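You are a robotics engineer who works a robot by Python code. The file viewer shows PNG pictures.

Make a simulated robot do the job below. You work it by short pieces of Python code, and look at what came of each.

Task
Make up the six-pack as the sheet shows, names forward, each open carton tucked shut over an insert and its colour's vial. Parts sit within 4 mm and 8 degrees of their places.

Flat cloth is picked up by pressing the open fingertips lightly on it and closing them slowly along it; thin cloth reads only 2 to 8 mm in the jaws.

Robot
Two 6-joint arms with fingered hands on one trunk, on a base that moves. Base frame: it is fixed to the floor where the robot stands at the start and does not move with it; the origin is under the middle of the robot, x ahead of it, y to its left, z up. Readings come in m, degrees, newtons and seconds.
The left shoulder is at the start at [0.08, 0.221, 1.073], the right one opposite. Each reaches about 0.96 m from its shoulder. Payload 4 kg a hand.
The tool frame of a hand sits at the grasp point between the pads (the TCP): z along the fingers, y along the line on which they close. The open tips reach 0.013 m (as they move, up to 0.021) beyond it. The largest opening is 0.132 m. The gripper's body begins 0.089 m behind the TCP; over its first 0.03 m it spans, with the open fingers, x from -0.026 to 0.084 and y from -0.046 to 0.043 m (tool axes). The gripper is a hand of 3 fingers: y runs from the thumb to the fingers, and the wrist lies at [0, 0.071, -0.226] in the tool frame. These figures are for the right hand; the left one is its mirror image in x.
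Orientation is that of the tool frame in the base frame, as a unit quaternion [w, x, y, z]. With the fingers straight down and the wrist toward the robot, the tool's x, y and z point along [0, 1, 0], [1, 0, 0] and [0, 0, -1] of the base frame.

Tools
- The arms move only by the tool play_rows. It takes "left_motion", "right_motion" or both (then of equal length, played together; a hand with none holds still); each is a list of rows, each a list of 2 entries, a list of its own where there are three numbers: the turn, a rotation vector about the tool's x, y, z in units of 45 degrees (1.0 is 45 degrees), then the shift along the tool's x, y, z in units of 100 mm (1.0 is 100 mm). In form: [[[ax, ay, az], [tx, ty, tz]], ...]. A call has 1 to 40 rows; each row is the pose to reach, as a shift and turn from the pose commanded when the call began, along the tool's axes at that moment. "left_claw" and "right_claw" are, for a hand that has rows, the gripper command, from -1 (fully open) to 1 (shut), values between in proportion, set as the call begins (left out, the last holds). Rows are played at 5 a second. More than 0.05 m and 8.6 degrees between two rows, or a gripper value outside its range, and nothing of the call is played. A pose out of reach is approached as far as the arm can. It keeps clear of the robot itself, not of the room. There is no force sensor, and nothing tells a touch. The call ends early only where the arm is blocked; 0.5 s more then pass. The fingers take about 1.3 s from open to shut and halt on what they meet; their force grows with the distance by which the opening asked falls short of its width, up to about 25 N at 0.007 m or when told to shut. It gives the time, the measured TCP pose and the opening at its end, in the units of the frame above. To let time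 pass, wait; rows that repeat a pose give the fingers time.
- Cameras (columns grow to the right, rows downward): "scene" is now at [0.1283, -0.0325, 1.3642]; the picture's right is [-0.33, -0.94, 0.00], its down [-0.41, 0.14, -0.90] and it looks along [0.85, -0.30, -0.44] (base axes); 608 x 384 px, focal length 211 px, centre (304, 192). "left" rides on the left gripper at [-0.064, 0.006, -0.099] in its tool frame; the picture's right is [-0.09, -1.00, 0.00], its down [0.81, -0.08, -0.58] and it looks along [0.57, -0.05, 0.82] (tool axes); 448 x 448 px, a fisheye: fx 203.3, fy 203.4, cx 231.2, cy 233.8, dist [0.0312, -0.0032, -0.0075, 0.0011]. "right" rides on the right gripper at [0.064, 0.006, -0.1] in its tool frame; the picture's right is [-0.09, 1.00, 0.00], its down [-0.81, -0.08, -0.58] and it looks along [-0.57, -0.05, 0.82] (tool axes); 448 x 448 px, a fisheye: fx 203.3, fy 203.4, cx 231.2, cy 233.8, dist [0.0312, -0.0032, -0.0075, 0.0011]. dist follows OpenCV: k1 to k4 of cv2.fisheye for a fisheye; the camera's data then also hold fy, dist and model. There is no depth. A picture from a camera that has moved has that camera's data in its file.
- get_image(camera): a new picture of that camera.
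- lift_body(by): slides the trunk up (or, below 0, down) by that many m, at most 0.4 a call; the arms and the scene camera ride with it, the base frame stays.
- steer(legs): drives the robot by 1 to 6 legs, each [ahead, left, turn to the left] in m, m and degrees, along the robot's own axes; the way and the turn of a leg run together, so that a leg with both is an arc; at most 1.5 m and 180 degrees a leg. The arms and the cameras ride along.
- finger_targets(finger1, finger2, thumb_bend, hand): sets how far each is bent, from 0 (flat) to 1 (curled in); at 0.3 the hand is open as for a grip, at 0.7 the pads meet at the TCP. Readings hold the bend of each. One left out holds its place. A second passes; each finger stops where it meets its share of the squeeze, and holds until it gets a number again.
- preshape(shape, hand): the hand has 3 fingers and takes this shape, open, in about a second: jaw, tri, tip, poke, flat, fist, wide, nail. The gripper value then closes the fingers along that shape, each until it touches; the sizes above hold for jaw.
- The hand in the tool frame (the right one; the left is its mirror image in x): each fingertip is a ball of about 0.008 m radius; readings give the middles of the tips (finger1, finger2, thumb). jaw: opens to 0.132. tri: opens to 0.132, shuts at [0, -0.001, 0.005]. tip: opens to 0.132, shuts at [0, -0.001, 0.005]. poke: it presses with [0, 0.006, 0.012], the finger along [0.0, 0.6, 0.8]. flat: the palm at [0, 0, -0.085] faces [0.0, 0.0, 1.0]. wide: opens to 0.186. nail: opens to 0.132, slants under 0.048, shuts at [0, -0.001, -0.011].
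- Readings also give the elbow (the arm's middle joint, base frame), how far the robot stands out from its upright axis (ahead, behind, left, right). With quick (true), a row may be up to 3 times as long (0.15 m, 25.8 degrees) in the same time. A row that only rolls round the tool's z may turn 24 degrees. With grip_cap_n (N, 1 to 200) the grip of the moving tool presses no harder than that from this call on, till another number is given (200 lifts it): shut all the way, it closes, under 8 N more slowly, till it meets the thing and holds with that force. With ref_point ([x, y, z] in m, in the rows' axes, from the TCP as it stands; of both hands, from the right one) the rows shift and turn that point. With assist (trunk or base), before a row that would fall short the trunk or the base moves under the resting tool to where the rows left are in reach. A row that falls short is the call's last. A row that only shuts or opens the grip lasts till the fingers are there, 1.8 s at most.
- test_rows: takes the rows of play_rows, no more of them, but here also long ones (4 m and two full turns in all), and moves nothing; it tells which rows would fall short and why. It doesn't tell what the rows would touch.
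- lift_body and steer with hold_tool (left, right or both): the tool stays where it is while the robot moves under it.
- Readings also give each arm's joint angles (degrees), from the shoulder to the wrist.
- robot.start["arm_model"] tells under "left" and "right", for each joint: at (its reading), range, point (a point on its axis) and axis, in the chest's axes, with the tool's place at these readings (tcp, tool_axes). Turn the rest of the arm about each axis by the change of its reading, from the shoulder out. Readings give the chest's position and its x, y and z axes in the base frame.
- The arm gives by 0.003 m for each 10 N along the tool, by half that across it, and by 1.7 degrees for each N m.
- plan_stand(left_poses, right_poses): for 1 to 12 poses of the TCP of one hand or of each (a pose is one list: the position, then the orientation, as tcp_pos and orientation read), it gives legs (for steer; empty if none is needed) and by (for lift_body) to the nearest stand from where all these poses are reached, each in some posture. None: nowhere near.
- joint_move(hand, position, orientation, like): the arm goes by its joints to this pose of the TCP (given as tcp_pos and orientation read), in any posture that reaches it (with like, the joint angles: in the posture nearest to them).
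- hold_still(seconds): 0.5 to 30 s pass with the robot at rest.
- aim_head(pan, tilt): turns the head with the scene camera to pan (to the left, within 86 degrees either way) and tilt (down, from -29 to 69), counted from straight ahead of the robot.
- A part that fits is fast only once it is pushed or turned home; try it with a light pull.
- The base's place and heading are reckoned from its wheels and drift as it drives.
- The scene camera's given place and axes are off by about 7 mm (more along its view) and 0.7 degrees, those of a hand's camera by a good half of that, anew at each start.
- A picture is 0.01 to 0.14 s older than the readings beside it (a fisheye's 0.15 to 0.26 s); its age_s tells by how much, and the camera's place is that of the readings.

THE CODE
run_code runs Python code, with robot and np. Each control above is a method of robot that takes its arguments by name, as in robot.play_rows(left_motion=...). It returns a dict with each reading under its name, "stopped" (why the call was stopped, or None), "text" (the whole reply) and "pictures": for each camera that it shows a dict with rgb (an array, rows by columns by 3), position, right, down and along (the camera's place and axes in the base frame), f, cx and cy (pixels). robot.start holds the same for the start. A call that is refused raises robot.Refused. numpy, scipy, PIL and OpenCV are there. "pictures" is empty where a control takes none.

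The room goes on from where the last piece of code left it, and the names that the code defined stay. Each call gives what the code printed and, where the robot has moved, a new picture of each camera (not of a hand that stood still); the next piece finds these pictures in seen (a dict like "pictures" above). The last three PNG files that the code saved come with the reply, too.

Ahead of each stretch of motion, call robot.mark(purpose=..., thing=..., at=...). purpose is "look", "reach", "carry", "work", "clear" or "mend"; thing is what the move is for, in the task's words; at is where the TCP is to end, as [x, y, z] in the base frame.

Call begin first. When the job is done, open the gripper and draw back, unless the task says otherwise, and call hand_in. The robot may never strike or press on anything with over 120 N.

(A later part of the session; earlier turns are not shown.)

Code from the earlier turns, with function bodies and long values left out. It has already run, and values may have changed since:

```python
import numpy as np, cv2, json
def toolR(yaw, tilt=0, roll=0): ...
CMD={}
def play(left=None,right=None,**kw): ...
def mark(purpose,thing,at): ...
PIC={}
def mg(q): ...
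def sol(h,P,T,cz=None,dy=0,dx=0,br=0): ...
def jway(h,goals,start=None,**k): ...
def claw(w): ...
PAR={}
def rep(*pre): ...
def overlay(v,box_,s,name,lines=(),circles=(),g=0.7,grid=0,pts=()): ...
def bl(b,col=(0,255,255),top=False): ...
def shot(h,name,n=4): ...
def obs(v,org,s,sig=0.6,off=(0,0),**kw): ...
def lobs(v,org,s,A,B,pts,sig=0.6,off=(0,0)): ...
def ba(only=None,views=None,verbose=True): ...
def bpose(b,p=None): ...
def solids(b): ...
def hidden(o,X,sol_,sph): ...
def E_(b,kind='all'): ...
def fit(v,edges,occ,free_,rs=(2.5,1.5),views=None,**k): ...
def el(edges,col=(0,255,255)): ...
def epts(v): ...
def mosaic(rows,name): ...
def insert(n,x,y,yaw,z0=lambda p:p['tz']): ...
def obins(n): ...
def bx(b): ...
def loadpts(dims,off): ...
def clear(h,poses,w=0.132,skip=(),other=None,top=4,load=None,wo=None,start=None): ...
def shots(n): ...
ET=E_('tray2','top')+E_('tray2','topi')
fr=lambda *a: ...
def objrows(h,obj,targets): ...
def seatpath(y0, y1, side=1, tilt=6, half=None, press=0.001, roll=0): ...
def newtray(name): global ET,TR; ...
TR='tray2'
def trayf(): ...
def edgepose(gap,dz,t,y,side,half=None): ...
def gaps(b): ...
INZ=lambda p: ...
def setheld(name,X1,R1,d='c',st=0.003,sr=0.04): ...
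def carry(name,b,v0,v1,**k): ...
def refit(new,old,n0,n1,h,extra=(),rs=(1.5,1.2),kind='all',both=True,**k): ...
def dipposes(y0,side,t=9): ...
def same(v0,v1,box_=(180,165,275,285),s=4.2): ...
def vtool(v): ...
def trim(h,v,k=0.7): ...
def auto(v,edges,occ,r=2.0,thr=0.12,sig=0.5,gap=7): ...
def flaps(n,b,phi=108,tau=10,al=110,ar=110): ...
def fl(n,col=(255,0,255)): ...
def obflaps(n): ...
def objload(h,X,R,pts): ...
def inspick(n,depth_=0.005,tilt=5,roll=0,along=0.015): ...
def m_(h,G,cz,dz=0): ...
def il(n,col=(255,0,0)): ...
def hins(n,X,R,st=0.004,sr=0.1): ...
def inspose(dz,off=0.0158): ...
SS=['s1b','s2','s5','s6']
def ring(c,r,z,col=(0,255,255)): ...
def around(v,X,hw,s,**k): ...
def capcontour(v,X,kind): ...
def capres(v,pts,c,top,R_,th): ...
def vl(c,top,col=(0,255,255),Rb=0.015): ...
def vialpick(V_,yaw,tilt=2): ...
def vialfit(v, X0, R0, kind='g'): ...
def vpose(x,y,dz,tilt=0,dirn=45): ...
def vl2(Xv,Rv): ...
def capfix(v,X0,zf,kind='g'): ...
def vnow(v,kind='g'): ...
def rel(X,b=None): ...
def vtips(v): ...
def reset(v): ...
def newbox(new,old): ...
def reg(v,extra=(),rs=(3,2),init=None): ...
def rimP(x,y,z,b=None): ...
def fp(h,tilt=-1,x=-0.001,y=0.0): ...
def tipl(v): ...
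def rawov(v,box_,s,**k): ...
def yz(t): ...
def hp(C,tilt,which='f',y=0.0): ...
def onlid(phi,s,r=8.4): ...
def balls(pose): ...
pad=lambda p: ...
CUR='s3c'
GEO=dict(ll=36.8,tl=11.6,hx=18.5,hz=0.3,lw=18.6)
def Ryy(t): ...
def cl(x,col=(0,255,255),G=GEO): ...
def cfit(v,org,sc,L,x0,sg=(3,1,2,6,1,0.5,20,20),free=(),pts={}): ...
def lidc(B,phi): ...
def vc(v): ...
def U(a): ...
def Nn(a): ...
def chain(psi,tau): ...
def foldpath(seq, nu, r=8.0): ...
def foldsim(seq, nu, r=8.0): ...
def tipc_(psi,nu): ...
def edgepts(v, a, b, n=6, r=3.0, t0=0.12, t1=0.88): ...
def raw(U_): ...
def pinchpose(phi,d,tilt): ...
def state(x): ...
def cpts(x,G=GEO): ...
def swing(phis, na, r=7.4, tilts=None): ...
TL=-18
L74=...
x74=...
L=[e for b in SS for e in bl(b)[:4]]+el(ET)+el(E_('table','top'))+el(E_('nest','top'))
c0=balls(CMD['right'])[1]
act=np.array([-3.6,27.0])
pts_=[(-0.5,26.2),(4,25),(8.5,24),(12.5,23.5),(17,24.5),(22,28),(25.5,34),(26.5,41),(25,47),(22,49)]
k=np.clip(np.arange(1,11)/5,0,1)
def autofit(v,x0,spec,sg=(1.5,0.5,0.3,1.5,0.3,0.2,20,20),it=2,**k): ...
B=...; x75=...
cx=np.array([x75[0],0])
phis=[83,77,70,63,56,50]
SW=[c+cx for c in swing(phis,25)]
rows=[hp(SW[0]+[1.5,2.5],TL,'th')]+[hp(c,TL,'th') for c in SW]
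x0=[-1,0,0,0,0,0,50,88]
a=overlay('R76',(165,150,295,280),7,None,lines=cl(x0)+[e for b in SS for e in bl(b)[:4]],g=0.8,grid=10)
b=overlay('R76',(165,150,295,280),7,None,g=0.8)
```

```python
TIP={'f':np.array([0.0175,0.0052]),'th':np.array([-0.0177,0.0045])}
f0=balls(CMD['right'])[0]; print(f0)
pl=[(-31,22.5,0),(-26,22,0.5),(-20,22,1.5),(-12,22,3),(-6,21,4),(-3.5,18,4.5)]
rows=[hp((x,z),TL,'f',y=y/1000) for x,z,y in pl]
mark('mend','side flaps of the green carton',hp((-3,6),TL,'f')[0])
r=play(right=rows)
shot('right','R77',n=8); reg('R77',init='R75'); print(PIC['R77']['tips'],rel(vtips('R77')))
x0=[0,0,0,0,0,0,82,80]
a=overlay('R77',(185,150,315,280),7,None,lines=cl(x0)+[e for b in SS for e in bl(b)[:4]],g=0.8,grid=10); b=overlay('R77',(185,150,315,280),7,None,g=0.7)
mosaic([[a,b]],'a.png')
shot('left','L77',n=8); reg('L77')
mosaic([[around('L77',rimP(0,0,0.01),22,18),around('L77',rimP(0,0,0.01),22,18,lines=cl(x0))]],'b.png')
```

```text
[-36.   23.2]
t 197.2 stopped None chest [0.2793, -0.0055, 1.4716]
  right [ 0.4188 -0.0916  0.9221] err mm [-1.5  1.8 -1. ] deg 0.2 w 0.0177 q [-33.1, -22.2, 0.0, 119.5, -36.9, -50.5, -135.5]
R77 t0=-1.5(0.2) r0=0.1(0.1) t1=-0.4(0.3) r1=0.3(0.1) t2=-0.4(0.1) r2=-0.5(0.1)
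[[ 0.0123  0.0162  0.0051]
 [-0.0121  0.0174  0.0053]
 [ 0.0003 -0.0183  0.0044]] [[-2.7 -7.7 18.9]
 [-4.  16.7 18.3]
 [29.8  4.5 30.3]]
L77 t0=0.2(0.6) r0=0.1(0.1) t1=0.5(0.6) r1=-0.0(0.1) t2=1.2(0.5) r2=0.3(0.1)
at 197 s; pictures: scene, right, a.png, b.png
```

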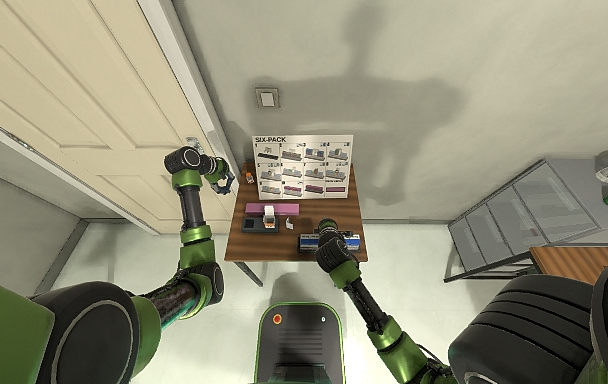

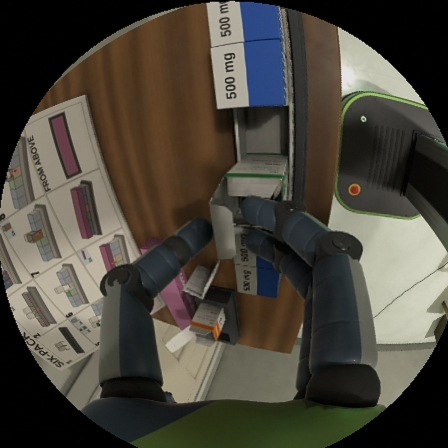

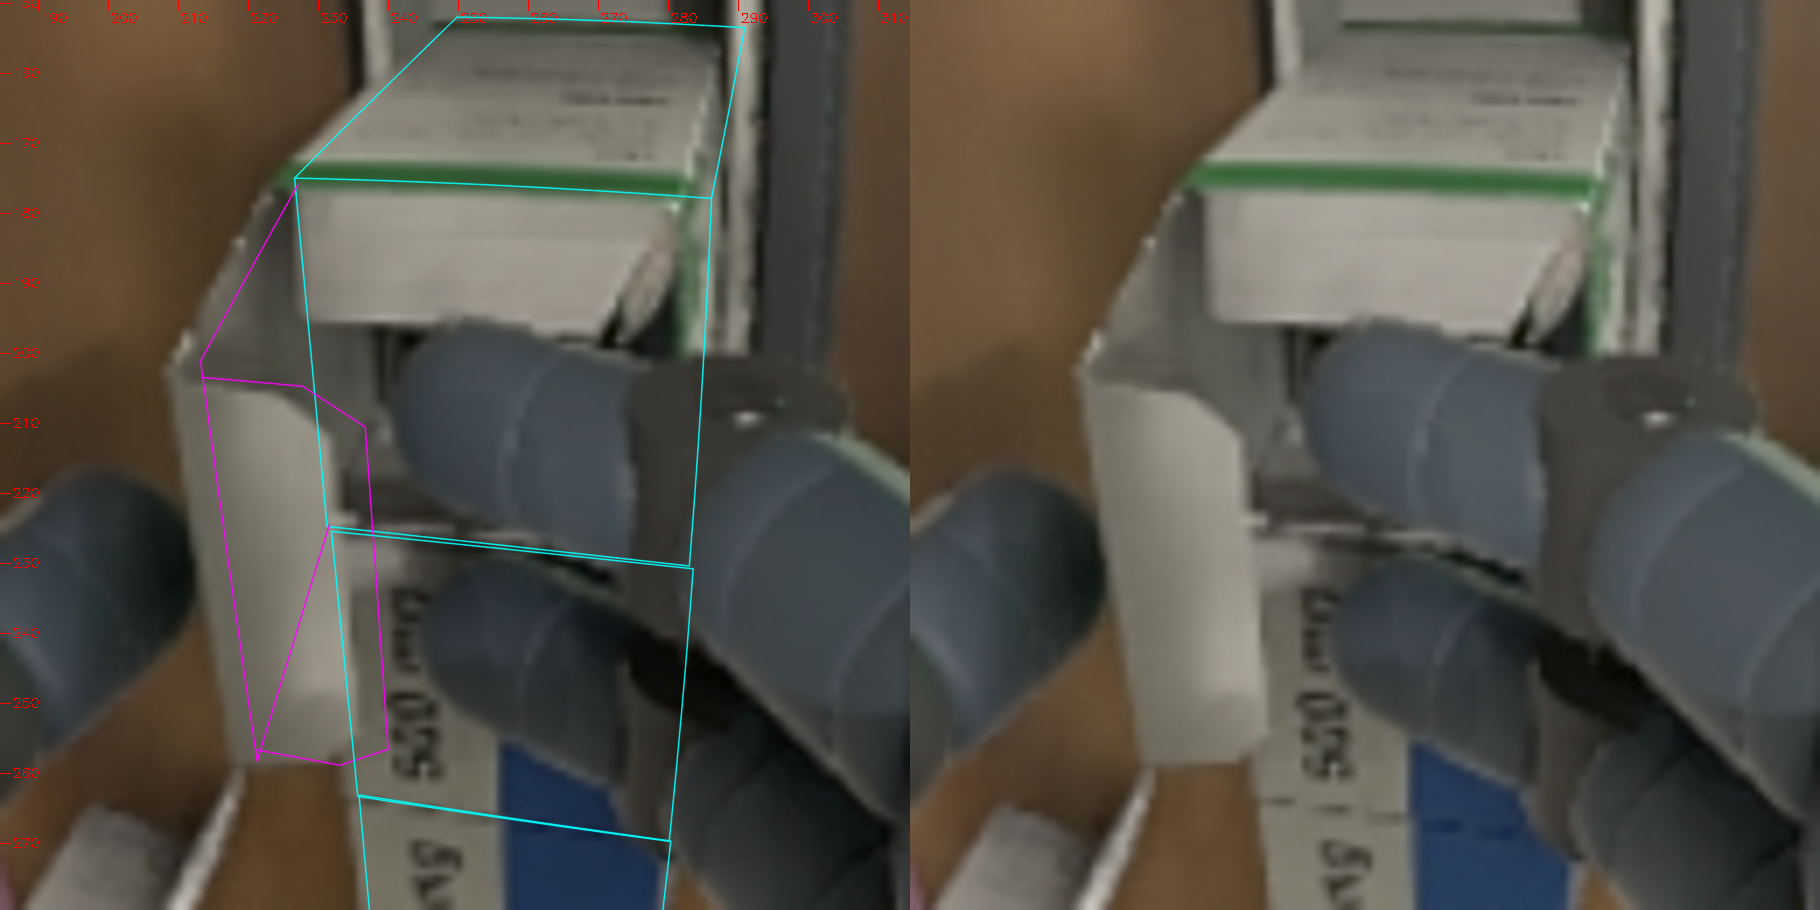

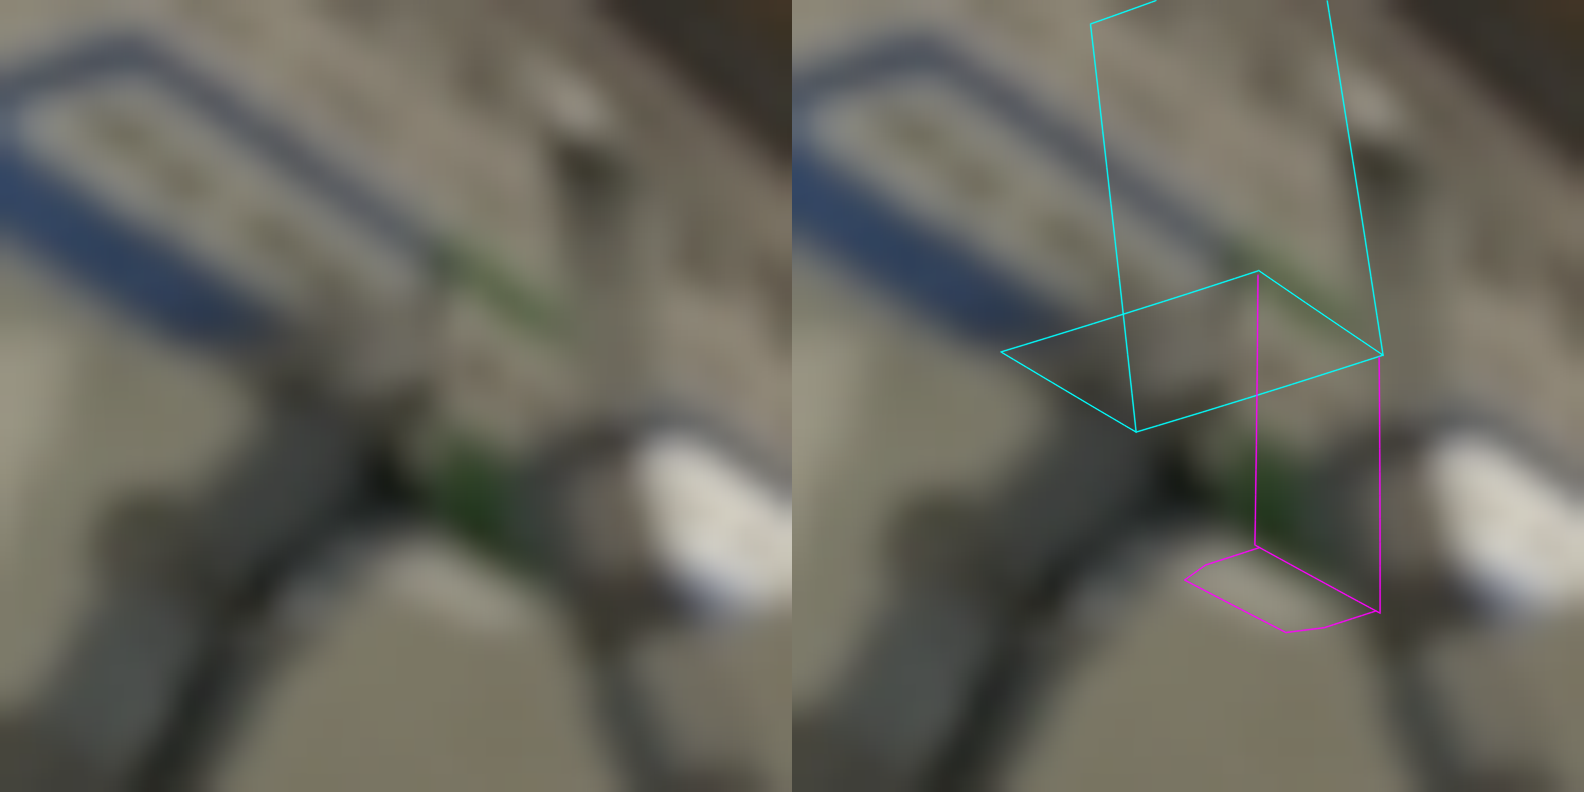

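```python
pl=[(-3,14,3.7),(-3,10,1.7),(-3,7,0),(-3,5.8,-0.7),(-3,5.8,-0.7)]
rows=[hp((x,z),TL,'f',y=y/1000) for x,z,y in pl]
r=play(right=rows)
shot('right','R78',n=4); reg('R78',init='R77'); print(PIC['R78']['tips'],rel(vtips('R78')))
pl=[(-3.5,10,-0.5),(-5,18,0),(-8,27,0),(-10.5,34,0),(-12.5,36.5,0)]
rows=[hp((x,z),TL,'f',y=y/1000) for x,z,y in pl]
mark('reach','lid of the green carton',rows[-1][0])
r=play(right=rows)
shot('right','R79',n=8); reg('R79',init='R75'); print(PIC['R79']['tips'],rel(vtips('R79')))
a=overlay('R78',(185,150,315,280),7,None,g=0.6); b=overlay('R79',(185,150,315,280),7,None,g=0.6,lines=cl(x0)[:4])
mosaic([[a,b]],'a.png')
```

```text
t 198.7 stopped None chest [0.2789, -0.0052, 1.4717]
  right [ 0.418  -0.0988  0.9117] err mm [-2.9 -0.2  0.8] deg 0.2 w 0.0174 q [-31.8, -22.7, 0.0, 118.1, -36.8, -48.1, -135.2]
R78 t0=-1.7(0.2) r0=0.0(0.1) t1=-0.5(0.2) r1=0.5(0.1) t2=1.1(0.1) r2=0.1(0.1)
[[ 0.012   0.0148  0.0046]
 [-0.012   0.0149  0.0056]
 [ 0.0003 -0.0183  0.0044]] [[ -1.9 -13.    7.1]
 [ -1.7  11.    6.1]
 [ 29.6  -1.3  17.3]]
t 200.1 stopped None chest [0.2793, -0.0056, 1.4716]
  right [ 0.4099 -0.0973  0.9415] err mm [-1.5  0.6 -0.1] deg 0.2 w 0.0164 q [-33.3, -23.8, 0.0, 123.8, -35.8, -52.7, -137.3]
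R79 t0=-2.3(0.2) r0=0.2(0.1) t1=-1.1(0.3) r1=0.1(0.1) t2=2.3(0.2) r2=-0.1(0.1)
[[ 0.0122  0.017   0.0058]
 [-0.0121  0.0171  0.0054]
 [ 0.0003 -0.0183  0.0044]] [[-11.6 -12.5  34. ]
 [-11.7  11.8  34.3]
 [ 21.6  -0.7  46.2]]
at 200 s; pictures: scene, right, a.png
```

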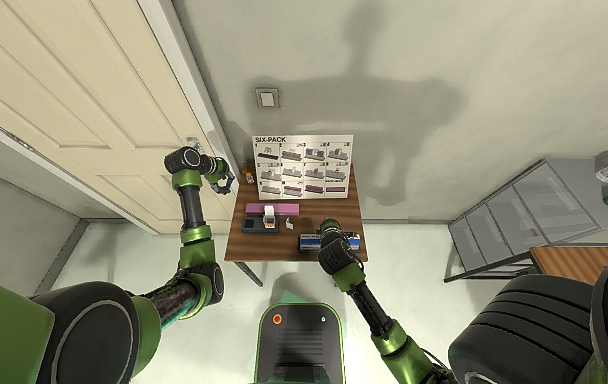

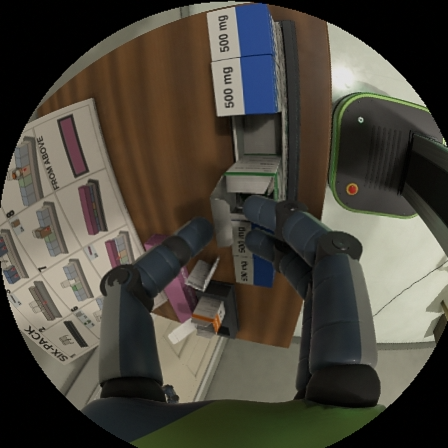

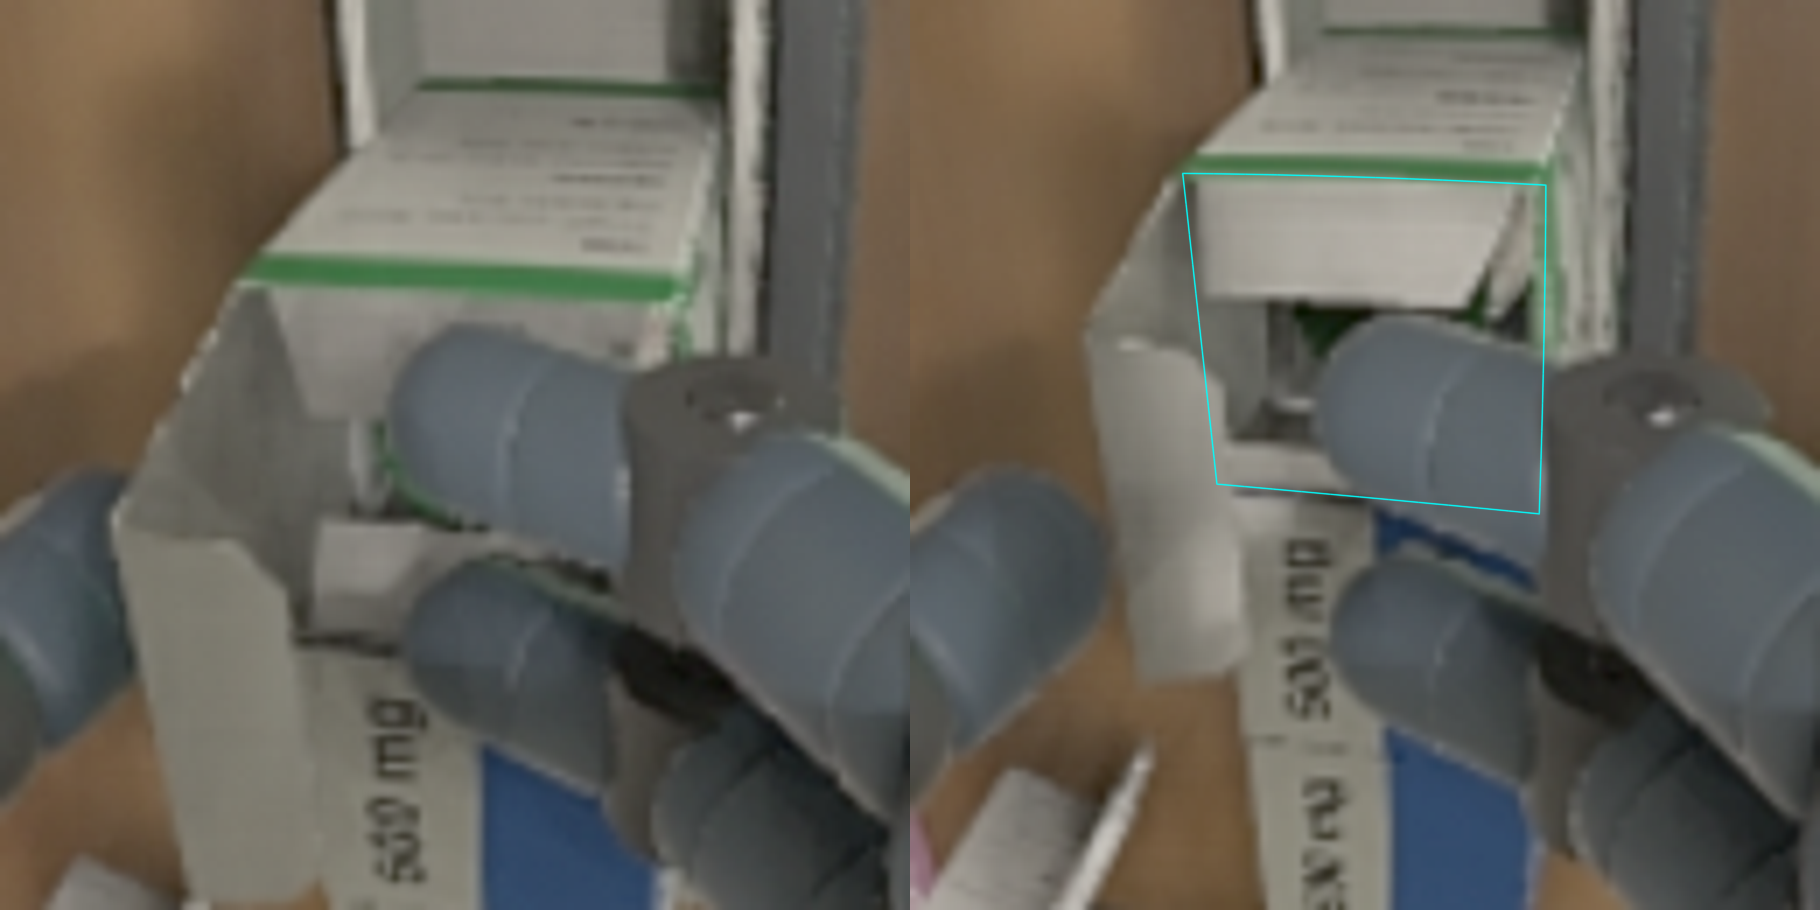

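```python
TIP={'f':np.array([0.0178,0.0056]),'th':np.array([-0.0177,0.0044])}
print(balls(CMD['right']),balls(vtool('R79')))
trim('right','R79',0.5)
phis=[83,76,68,60,52,46,42]
SW=[c+[0.3,0] for c in swing(phis,27)]
rows=[hp(SW[0]+[1.8,2.2],TL,'th')]+[hp(c,TL,'th') for c in SW]
mark('work','lid of the green carton',rows[-1][0])
r=play(right=rows)
shot('right','R80',n=8); reg('R80',init='R79'); print(PIC['R80']['tips'],rel(vtips('R80')))
x0=[0,0,0,0,0,0,42,80]
a=overlay('R80',(165,150,295,280),7,None,lines=cl(x0)+[e for b in SS for e in bl(b)[:4]],g=0.8,grid=10); b=overlay('R80',(165,150,295,280),7,None,g=0.7)
mosaic([[a,b]],'a.png')
```

```text
[array([-12.7,  36. ]), array([20.7, 48.1])] [array([-12.3,  33.9]), array([21.1, 46. ])]
trim right [ 0.3 -0.3 -2.1] [-0.17  0.01  0.12]
t 202.2 stopped None chest [0.2794, -0.0057, 1.4716]
  right [ 0.3825 -0.0983  0.9259] err mm [-2.9 -0.4  0.9] deg 0.1 w 0.0156 q [-37.3, -27.3, 0.0, 123.5, -40.6, -52.1, -130.3]
R80 t0=-0.5(0.3) r0=0.0(0.1) t1=-1.8(0.3) r1=-0.4(0.1) t2=2.5(0.2) r2=-0.2(0.1)
[[ 0.0122  0.017   0.0058]
 [-0.0121  0.0171  0.0054]
 [ 0.0004 -0.017   0.0035]] [[-37.6 -12.3  18.1]
 [-37.7  12.   18.4]
 [ -6.   -0.6  31.1]]
at 202 s; pictures: scene, right, a.png
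```

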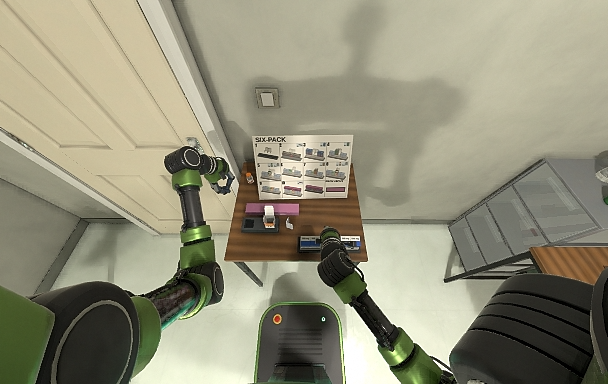

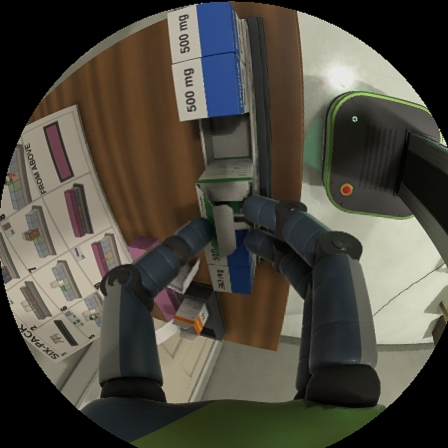

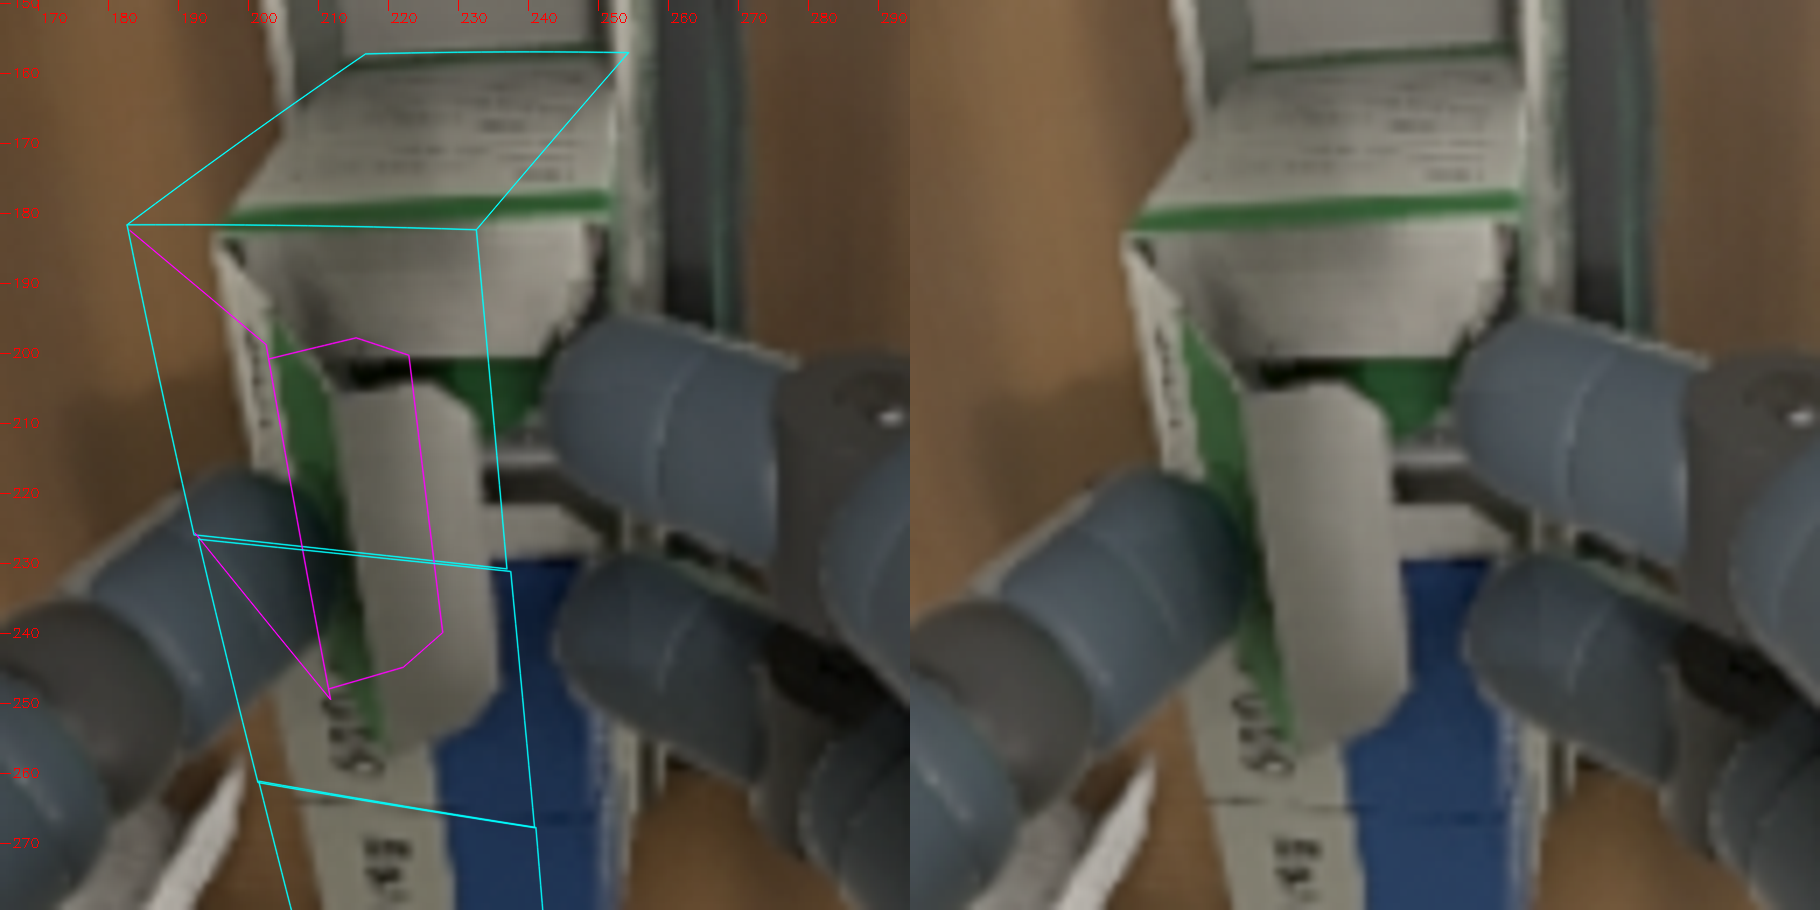

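```python
L80={'FRT-BRT':[(290,230),(440,222),(590,212)],'hR-hL':[(219,260),(232,340),(250,440)],'eL-eR':[(335,400),(357,560),(382,730)],'tL-tR':[(477,430),(488,550),(500,680)],
 'nR-mR':[(350,389),(430,381)],'BRT-BRB':[(300,110),(265,165),(237,203)],'FRB-BRB':[(355,60),(470,52),(590,45)],'hR-eR':[(250,280),(285,330),(320,372)]}
x80,B=cfit('R80',(165,150),7,L80,[-11,0,2,-10,0,0,58,82],sg=(5,1,4,8,1,0.5,20,10),pts={'FRT':(612,211),'BRT':(214,236),'eL':(386,760)})
print('thumb s,r',lidc(B[2],x80[6]),'finger',lidc(B[0],x80[6]),rel(vtips('R80')))
overlay('R80',(175,150,275,270),10,'a.png',lines=cl(x80),g=0.7,circles=vc('R80'))
```

```text
dx=-11.9(0.4) dy=-0.5(0.3) dz=0.0(0.7) pitch=-12.8(0.8) yaw=-0.3(0.3) roll=0.2(0.2) phi=62.5(0.9) tau=94.0(2.6) {'nR-mR': [-1.0, 1.1]}
balls in carton frame [[-20.9, -12.0, 23.3], [-21.3, 12.3, 23.6], [12.6, 0.0, 29.0]]
thumb s,r [28.2  8. ] finger [ 38.6 -24.4] [[-37.6 -12.3  18.1]
 [-37.7  12.   18.4]
 [ -6.   -0.6  31.1]]
at 202 s; pictures: a.png
```

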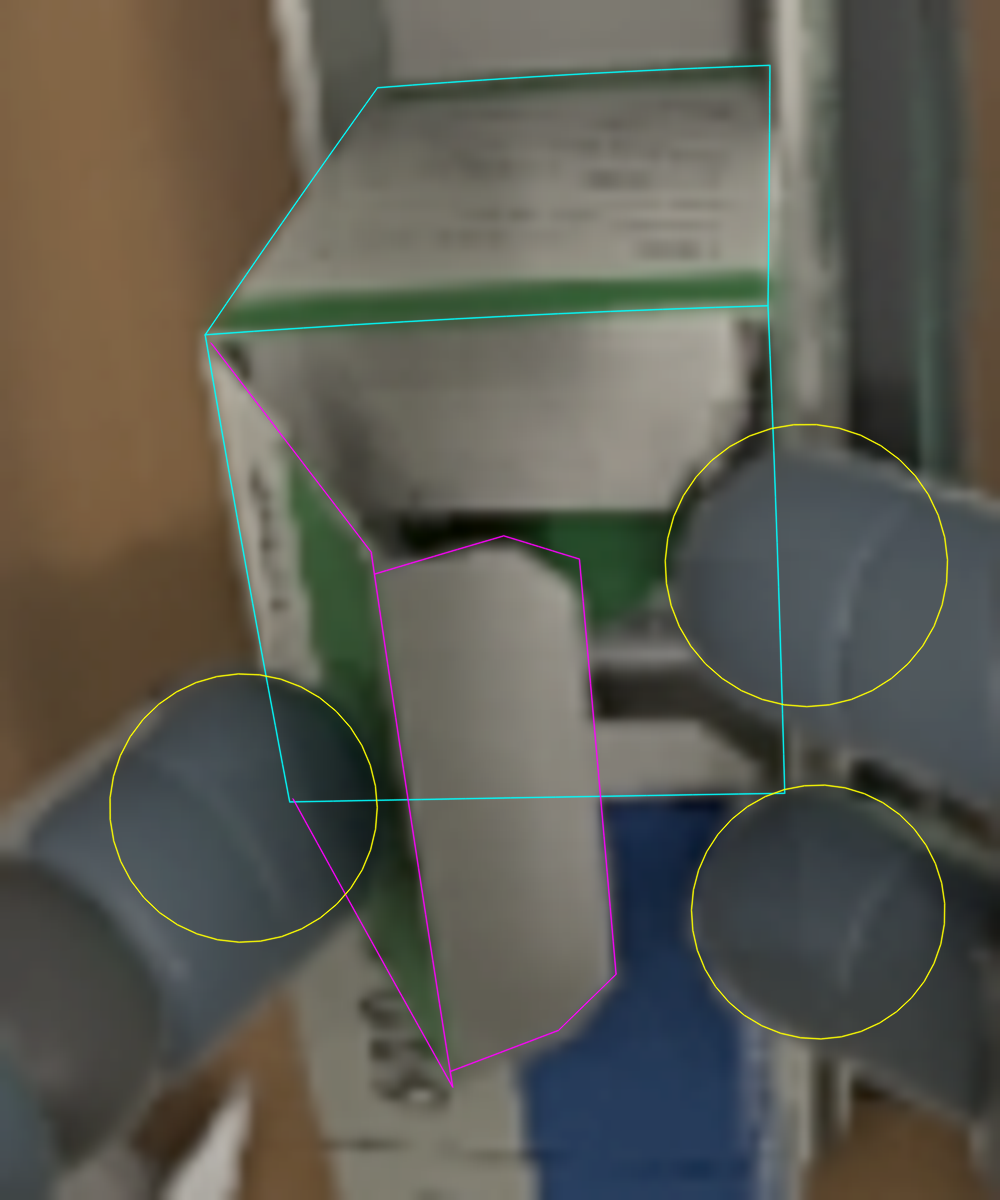

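```python
TIP={'f':np.array([0.0178,0.0056]),'th':np.array([-0.0168,0.0038])}
c0=balls(CMD['right'])[1]; act=balls(vtool('R80'))[1]; print(c0,act)
pts_=[(-4.6,29.3),(-2.2,26.3),(-0.5,23),(0.3,20),(0.5,18)]
k=np.clip(np.arange(1,6)/3,0,1)*0.5
rows=[hp(np.array(p_)+(c0-act)*(1-kk),TL,'th') for p_,kk in zip(pts_,k)]
mark('work','lid of the green carton',rows[-1][0])
r=play(right=rows)
shot('right','R81',n=8); reg('R81',init='R79'); print(PIC['R81']['tips'],rel(vtips('R81')))
x0=[0,0,0,0,0,0,25,85]
a=overlay('R81',(165,150,295,280),7,None,lines=cl(x0)+[e for b in SS for e in bl(b)[:4]],g=0.8,grid=10); b=overlay('R81',(165,150,295,280),7,None,g=0.7)
mosaic([[a,b]],'a.png')
```

```text
[-6.2 31.8] [-6.1 30.7]
t 203.7 stopped None chest [0.279, -0.0053, 1.4717]
  right [ 0.3902 -0.0979  0.9145] err mm [-1.9  0.   2.7] deg 0.2 w 0.0166 q [-36.4, -26.5, 0.0, 120.8, -41.1, -50.0, -129.5]
R81 t0=-2.7(0.3) r0=0.0(0.1) t1=-2.7(0.3) r1=0.1(0.1) t2=2.4(0.1) r2=0.1(0.1)
[[ 0.0122  0.017   0.0058]
 [-0.0121  0.0171  0.0054]
 [-0.0004 -0.0189  0.0038]] [[-30.  -12.3   6. ]
 [-30.2  12.    6.4]
 [  3.5   0.2  19.1]]
at 204 s; pictures: scene, right, a.png
```

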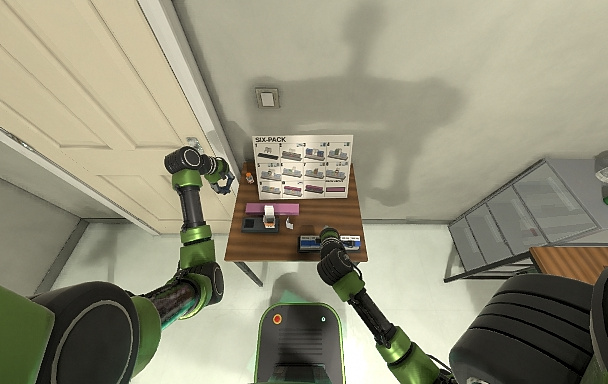

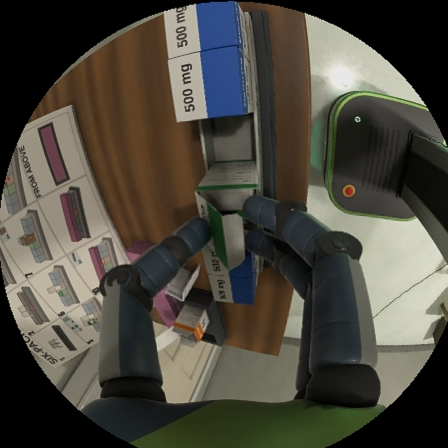

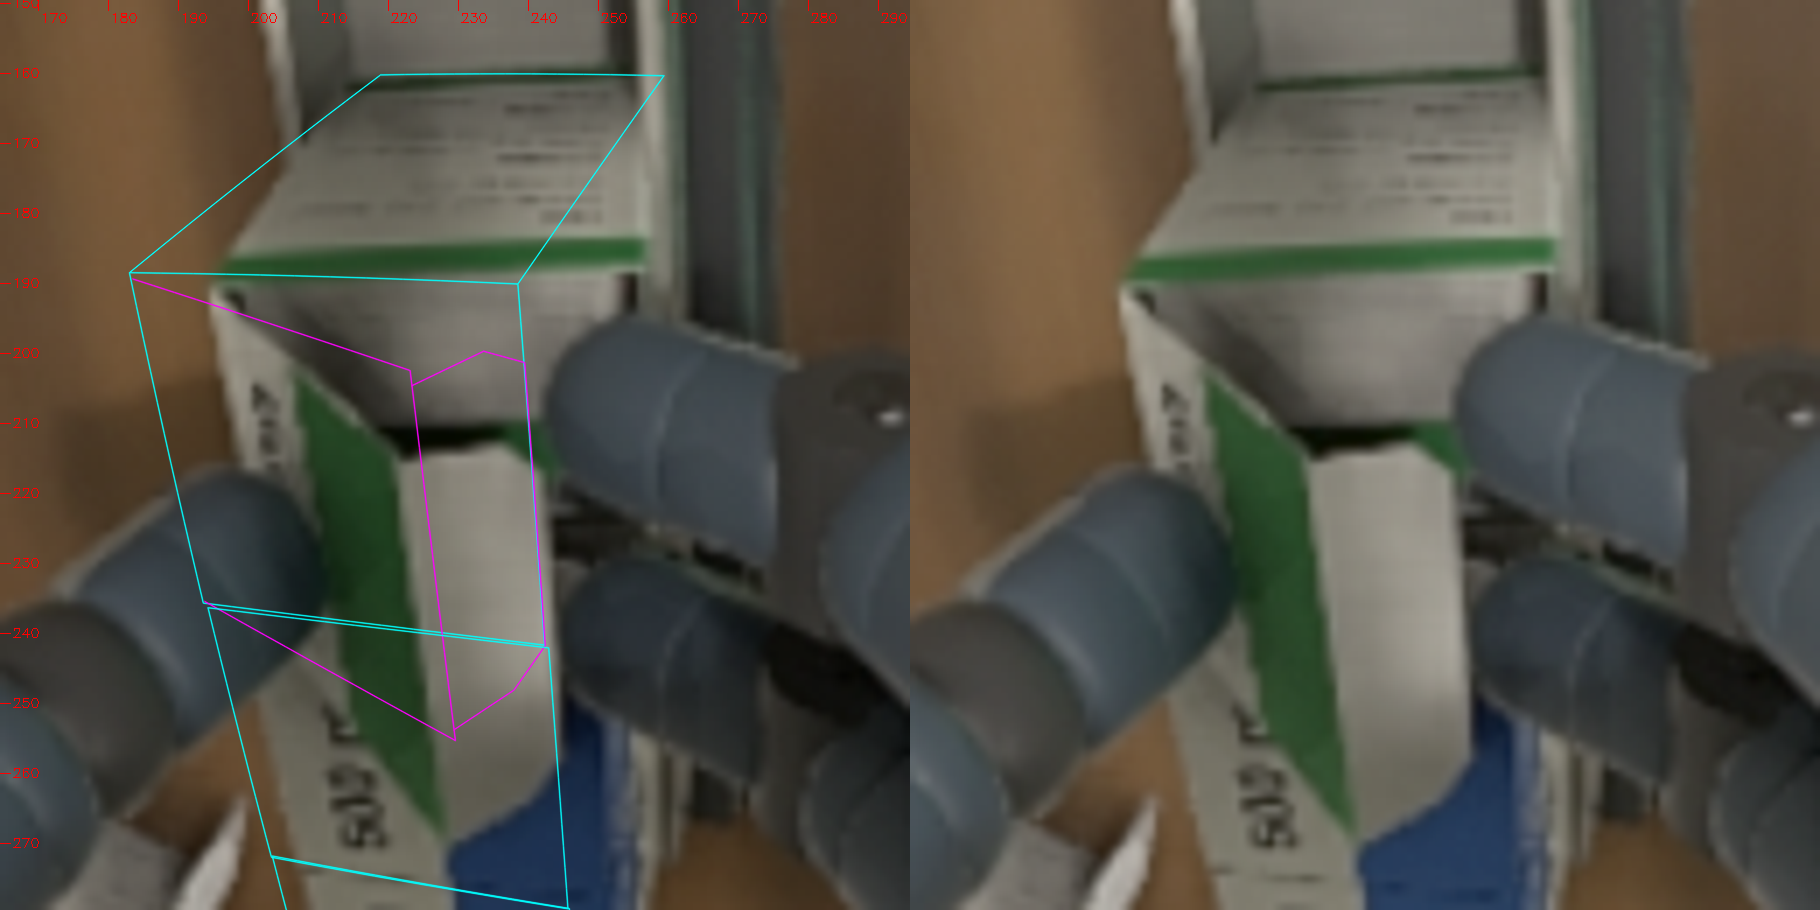

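```python
TIP={'f':np.array([0.0178,0.0056]),'th':np.array([-0.0177,0.0040])}
c0=balls(CMD['right'])[1]; print(c0)
Rr=[hp(p_,TL,'th') for p_ in((3,20.5),(7,24),(12,27.5),(18,31),(22.5,33),(24,33.5))]
def steady(h,y,yaw=95,tilt=-22,x=0.0):
    # left finger balls h above the carton tops, at tray position y (W)
    T=toolR(yaw,tilt); c=np.array([0.4082+x,y,0.8948+h]); return c-T@[0,0.009,0.005],T
for yaw in(90,100,110):
    for tilt in(-15,-22,-30):
        q=sol('left',*steady(0.009,-0.019,yaw,tilt)); print(yaw,tilt,None if q is None else (np.round(q),round(mg(q))))
Lg=steady(0.016,-0.019)
Ll=jway('left',[(np.array([0.47,0.14,1.0]),toolR(118,-8)),(Lg[0]+[0.004,0.03,0.035],toolR(99,-19)),Lg],astep=6)
Rall=Rr+[Rr[-1]]*(len(Ll)-len(Rr))
clear('left',Ll,w=0.002,other=Rall,wo=0.017,top=6)
for c,t in(((24,33.5),-18),((-5,17),-18),((-5,9),0),((-5,9),10),((0,17),-10)):
    clear('left',[steady(0.007,-0.019)],w=0.002,other=[hp(c,t,'th')],wo=0.017,top=3,skip=('s1b','s2'),start=steady(0.007,-0.019))
```

```text
[ 1.4 18.6]
90 -15 (array([-20.,  -5.,   0., 104.,  52., -79., 109.]), 36)
90 -22 (array([-16.,  -6.,   0., 102.,  60., -79., 103.]), 36)
90 -30 (array([-12.,  -7.,   0., 100.,  69., -80.,  97.]), 35)
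100 -15 (array([-21.,  -8.,   0., 107.,  48., -71., 116.]), 40)
100 -22 (array([-18., -10.,   0., 106.,  57., -69., 109.]), 41)
100 -30 (array([-13., -11.,   0., 104.,  67., -69., 101.]), 43)
110 -15 (array([-23., -10.,   0., 109.,  42., -62., 126.]), 38)
110 -22 (array([-20., -13.,   0., 109.,  52., -59., 117.]), 38)
110 -30 (array([-16., -15.,   0., 107.,  65., -57., 106.]), 40)
left rows 11 step 0.038 5.7 margin 25 dq 6 | s1b 8mm r10 f; s2 15mm r10 th; OTHER 32mm r9 th/palm; s3c 41mm r10 th; tray2 51mm r10 f; orangefR 69mm r6 f
left rows 1 step 0.000 0.0 margin 41 dq 0 | OTHER 29mm r0 th/f; s3c 37mm r0 th; tray2 42mm r0 f
left rows 1 step 0.000 0.0 margin 41 dq 0 | OTHER 25mm r0 th/th; s3c 37mm r0 th; tray2 42mm r0 f
left rows 1 step 0.000 0.0 margin 41 dq 0 | OTHER 27mm r0 th/th; s3c 37mm r0 th; tray2 42mm r0 f
left rows 1 step 0.000 0.0 margin 41 dq 0 | OTHER 26mm r0 th/palm; s3c 37mm r0 th; tray2 42mm r0 f
left rows 1 step 0.000 0.0 margin 41 dq 0 | OTHER 27mm r0 th/th; s3c 37mm r0 th; tray2 42mm r0 f
at 204 s; pictures: none, as the robot has not moved
```

```python
def steady(h,y,yaw=95,tilt=-22,x=0.0):
    T=toolR(yaw,tilt); c=np.array([0.4082+x,y,0.8948+h]); return c-T@[0,0.012,0.005],T
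Lg=steady(0.016,-0.019)
Ll=jway('left',[(np.array([0.47,0.14,1.0]),toolR(118,-8)),(Lg[0]+[0.004,0.03,0.035],toolR(99,-19)),(Lg[0]+[0,0.002,0.007],Lg[1])],astep=6)+[Lg]
mark('mend','tray and green carton',Lg[0])
r=play(left=Ll,right=Rr,left_claw=claw(0.008),grip_cap_n=200)
shots(82); reg('R82',init='R79'); reg('L82',init='L60'); print(rel(vtips('R82')),PIC['L82']['tips'],rel(vtips('L82'),'s1b'))
x0=[0,0,0,0,0,0,78,85]
a=overlay('R82',(165,150,315,330),5,None,lines=cl(x0)+[e for b in SS for e in bl(b)[:4]],g=0.7,grid=10)
b=overlay('L82',(170,120,390,300),5,None,lines=cl(x0)+[e for b in SS for e in bl(b)[:4]],g=0.6,circles=vc('L82'))
mosaic([[a,b]],'a.png')
```

```text
t 206.7 stopped None chest [0.2791, -0.0046, 1.4711]
  left [ 0.4077 -0.0284  0.9218] err mm [-1.3 -0.2  1.9] deg 0.1 w 0.007 q [-17.4, -8.3, 0.0, 106.3, 58.0, -74.4, 108.1]
  right [ 0.4116 -0.098   0.9288] err mm [-3.2 -0.1  2.2] deg 0.1 w 0.0181 q [-32.9, -23.4, 0.0, 121.3, -36.4, -50.8, -136.1]
R82 t0=-0.9(0.2) r0=0.1(0.1) t1=-1.6(0.3) r1=0.1(0.1) t2=1.4(0.2) r2=-0.3(0.1)
L82 t0=-0.3(0.3) r0=0.1(0.1) t1=-0.1(0.3) r1=0.0(0.1) t2=-1.6(0.3) r2=-0.1(0.1)
[[ -9.  -12.9  21.5]
 [ -9.1  11.5  22.6]
 [ 22.9  -0.   33.5]] [[-0.0123  0.0121  0.0054]
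 [ 0.0113  0.0122  0.0057]
 [-0.0004 -0.0123  0.0039]] [[ 11.4   3.8  18.5]
 [-12.1   1.7  18.2]
 [  1.4 -19.2  29.1]]
at 207 s; pictures: scene, right, left, a.png
```

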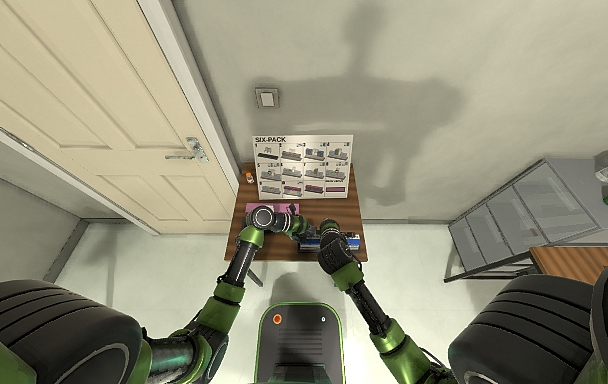

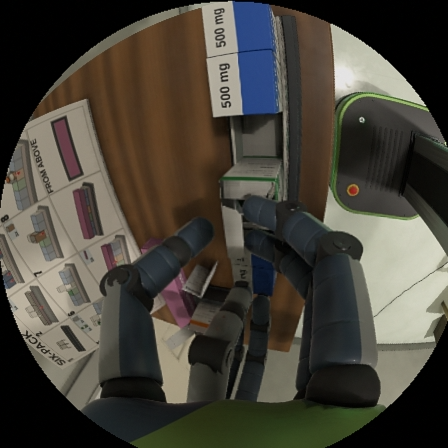

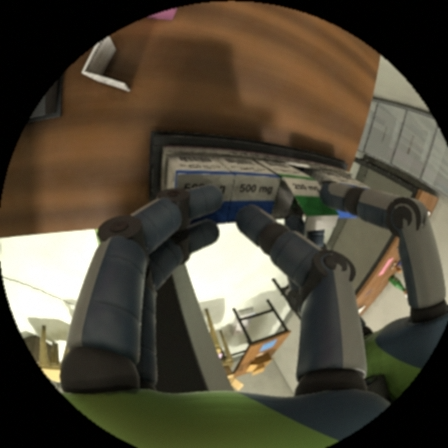

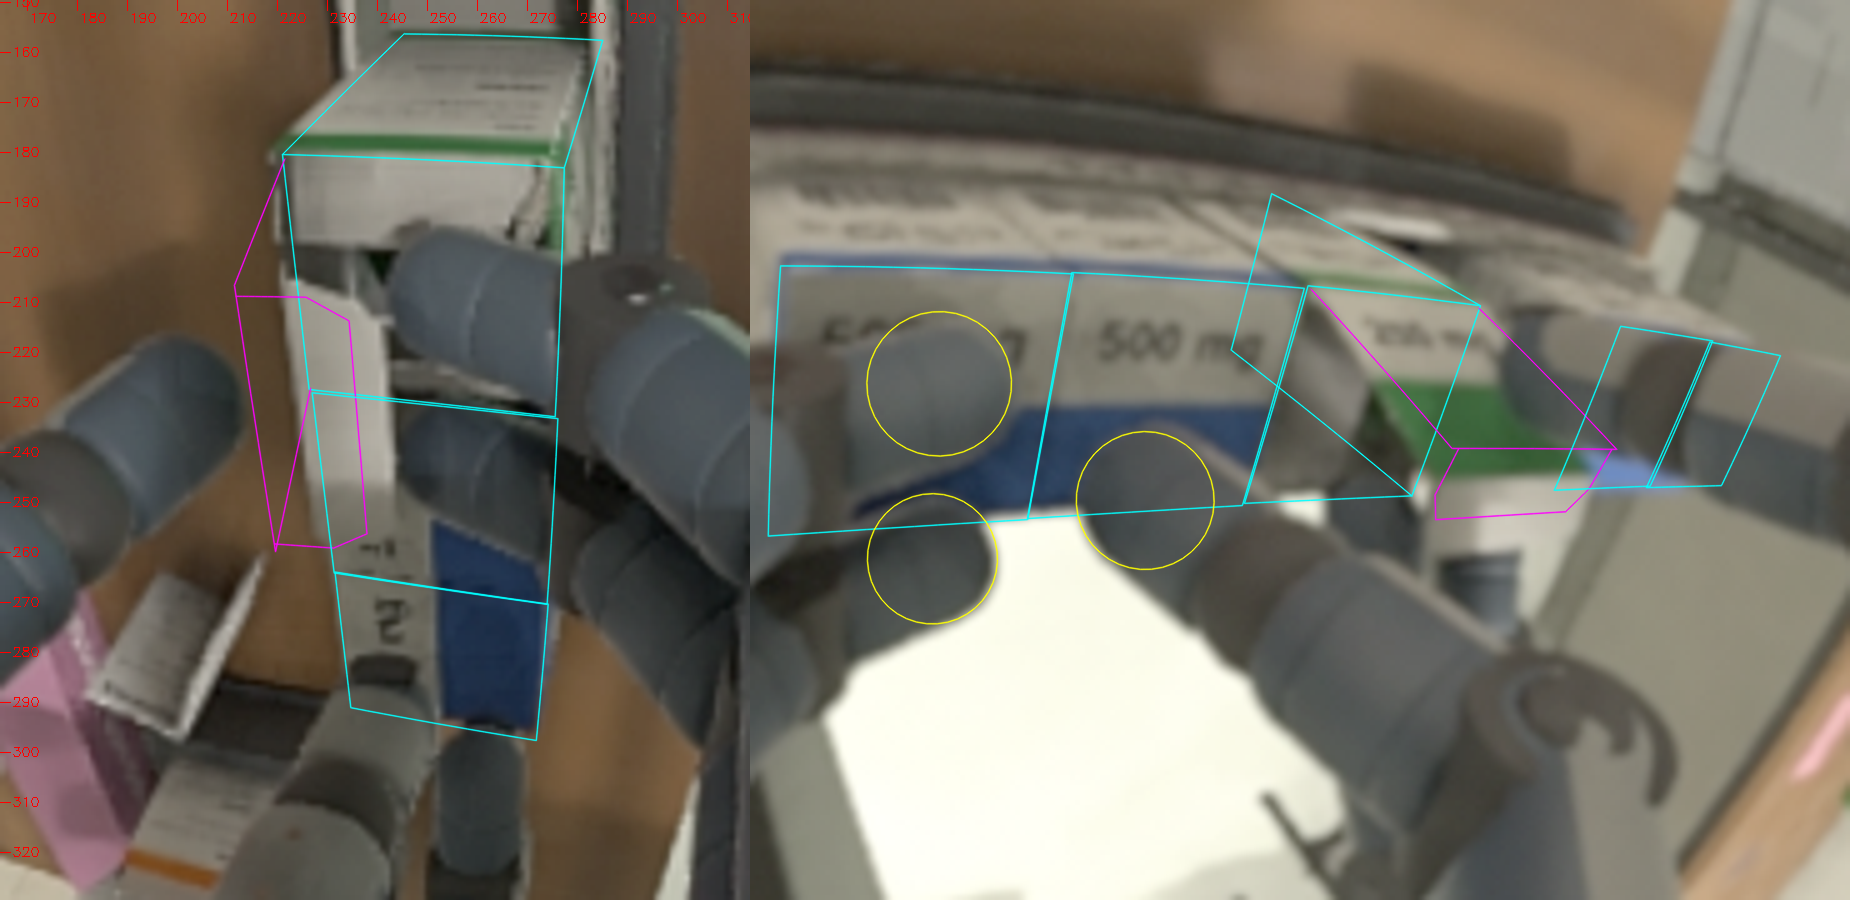

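```python
rows=[steady(h,-0.0205) for h in(0.011,0.0075,0.0055)]
mark('work','tray (steady it)',rows[-1][0])
r=play(left=rows)
shots(83); reg('R83',init='R82'); reg('L83',init='L82'); print(rel(vtips('R83')),PIC['L83']['tips'],rel(vtips('L83'),'s1b'))
x83,B=autofit('R83',[1,0,0,0,0,0,68,85],{'eR-eL':(0.1,0.7,6,3),'tR-tL':(0.1,0.7,6,3),'FRT-BRT':(0.1,0.9,5,1.6),'BRT-BRB':(0.1,0.6,3,2),'FRT-FRB':(0.1,0.8,3,2)})
a=overlay('R83',(165,150,315,330),5,None,lines=cl(x83)+[e for b in SS for e in bl(b)[:4]],g=0.7,grid=10)
b=overlay('L83',(170,120,390,300),5,None,lines=cl(x83)+[e for b in SS for e in bl(b)[:4]],g=0.6)
mosaic([[a,b]],'a.png')
```

```text
t 207.6 stopped None chest [0.2786, -0.0043, 1.4712]
  left [ 0.4078 -0.0319  0.9121] err mm [-1.2 -2.1  2.7] deg 0.2 w 0.0074 q [-17.7, -8.3, 0.0, 104.6, 58.4, -73.2, 106.7]
R83 t0=-1.5(0.2) r0=0.4(0.1) t1=-1.6(0.3) r1=0.3(0.1) t2=0.8(0.2) r2=-0.1(0.1)
L83 t0=-0.4(0.3) r0=0.0(0.1) t1=-0.8(0.3) r1=-0.0(0.1) t2=-0.5(0.3) r2=0.1(0.1)
[[ -9.9 -12.8  22.5]
 [ -9.9  11.6  23.5]
 [ 22.2   0.   34.2]] [[-0.0119  0.011   0.0053]
 [ 0.0118  0.011   0.0046]
 [-0.0004 -0.0123  0.0039]] [[ 11.1   0.4   8.7]
 [-12.6  -1.3   9.4]
 [  1.4 -21.5  18.9]]
dx=0.9(0.3) dy=-0.4(0.2) dz=0.0(0.3) pitch=0.8(0.7) yaw=-0.1(0.3) roll=-0.0(0.2) phi=67.4(0.9) tau=112.7(1.8) {}
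balls in carton frame [[-11.0, -12.5, 22.3], [-11.2, 11.9, 23.3], [20.8, 0.5, 34.5]]
dx=0.8(0.3) dy=-0.5(0.2) dz=0.0(0.3) pitch=1.0(0.7) yaw=-0.0(0.3) roll=-0.0(0.2) phi=67.3(1.0) tau=117.3(1.6) {}
balls in carton frame [[-11.0, -12.4, 22.3], [-11.2, 12.0, 23.3], [20.7, 0.6, 34.6]]
at 208 s; pictures: scene, left, a.png
```

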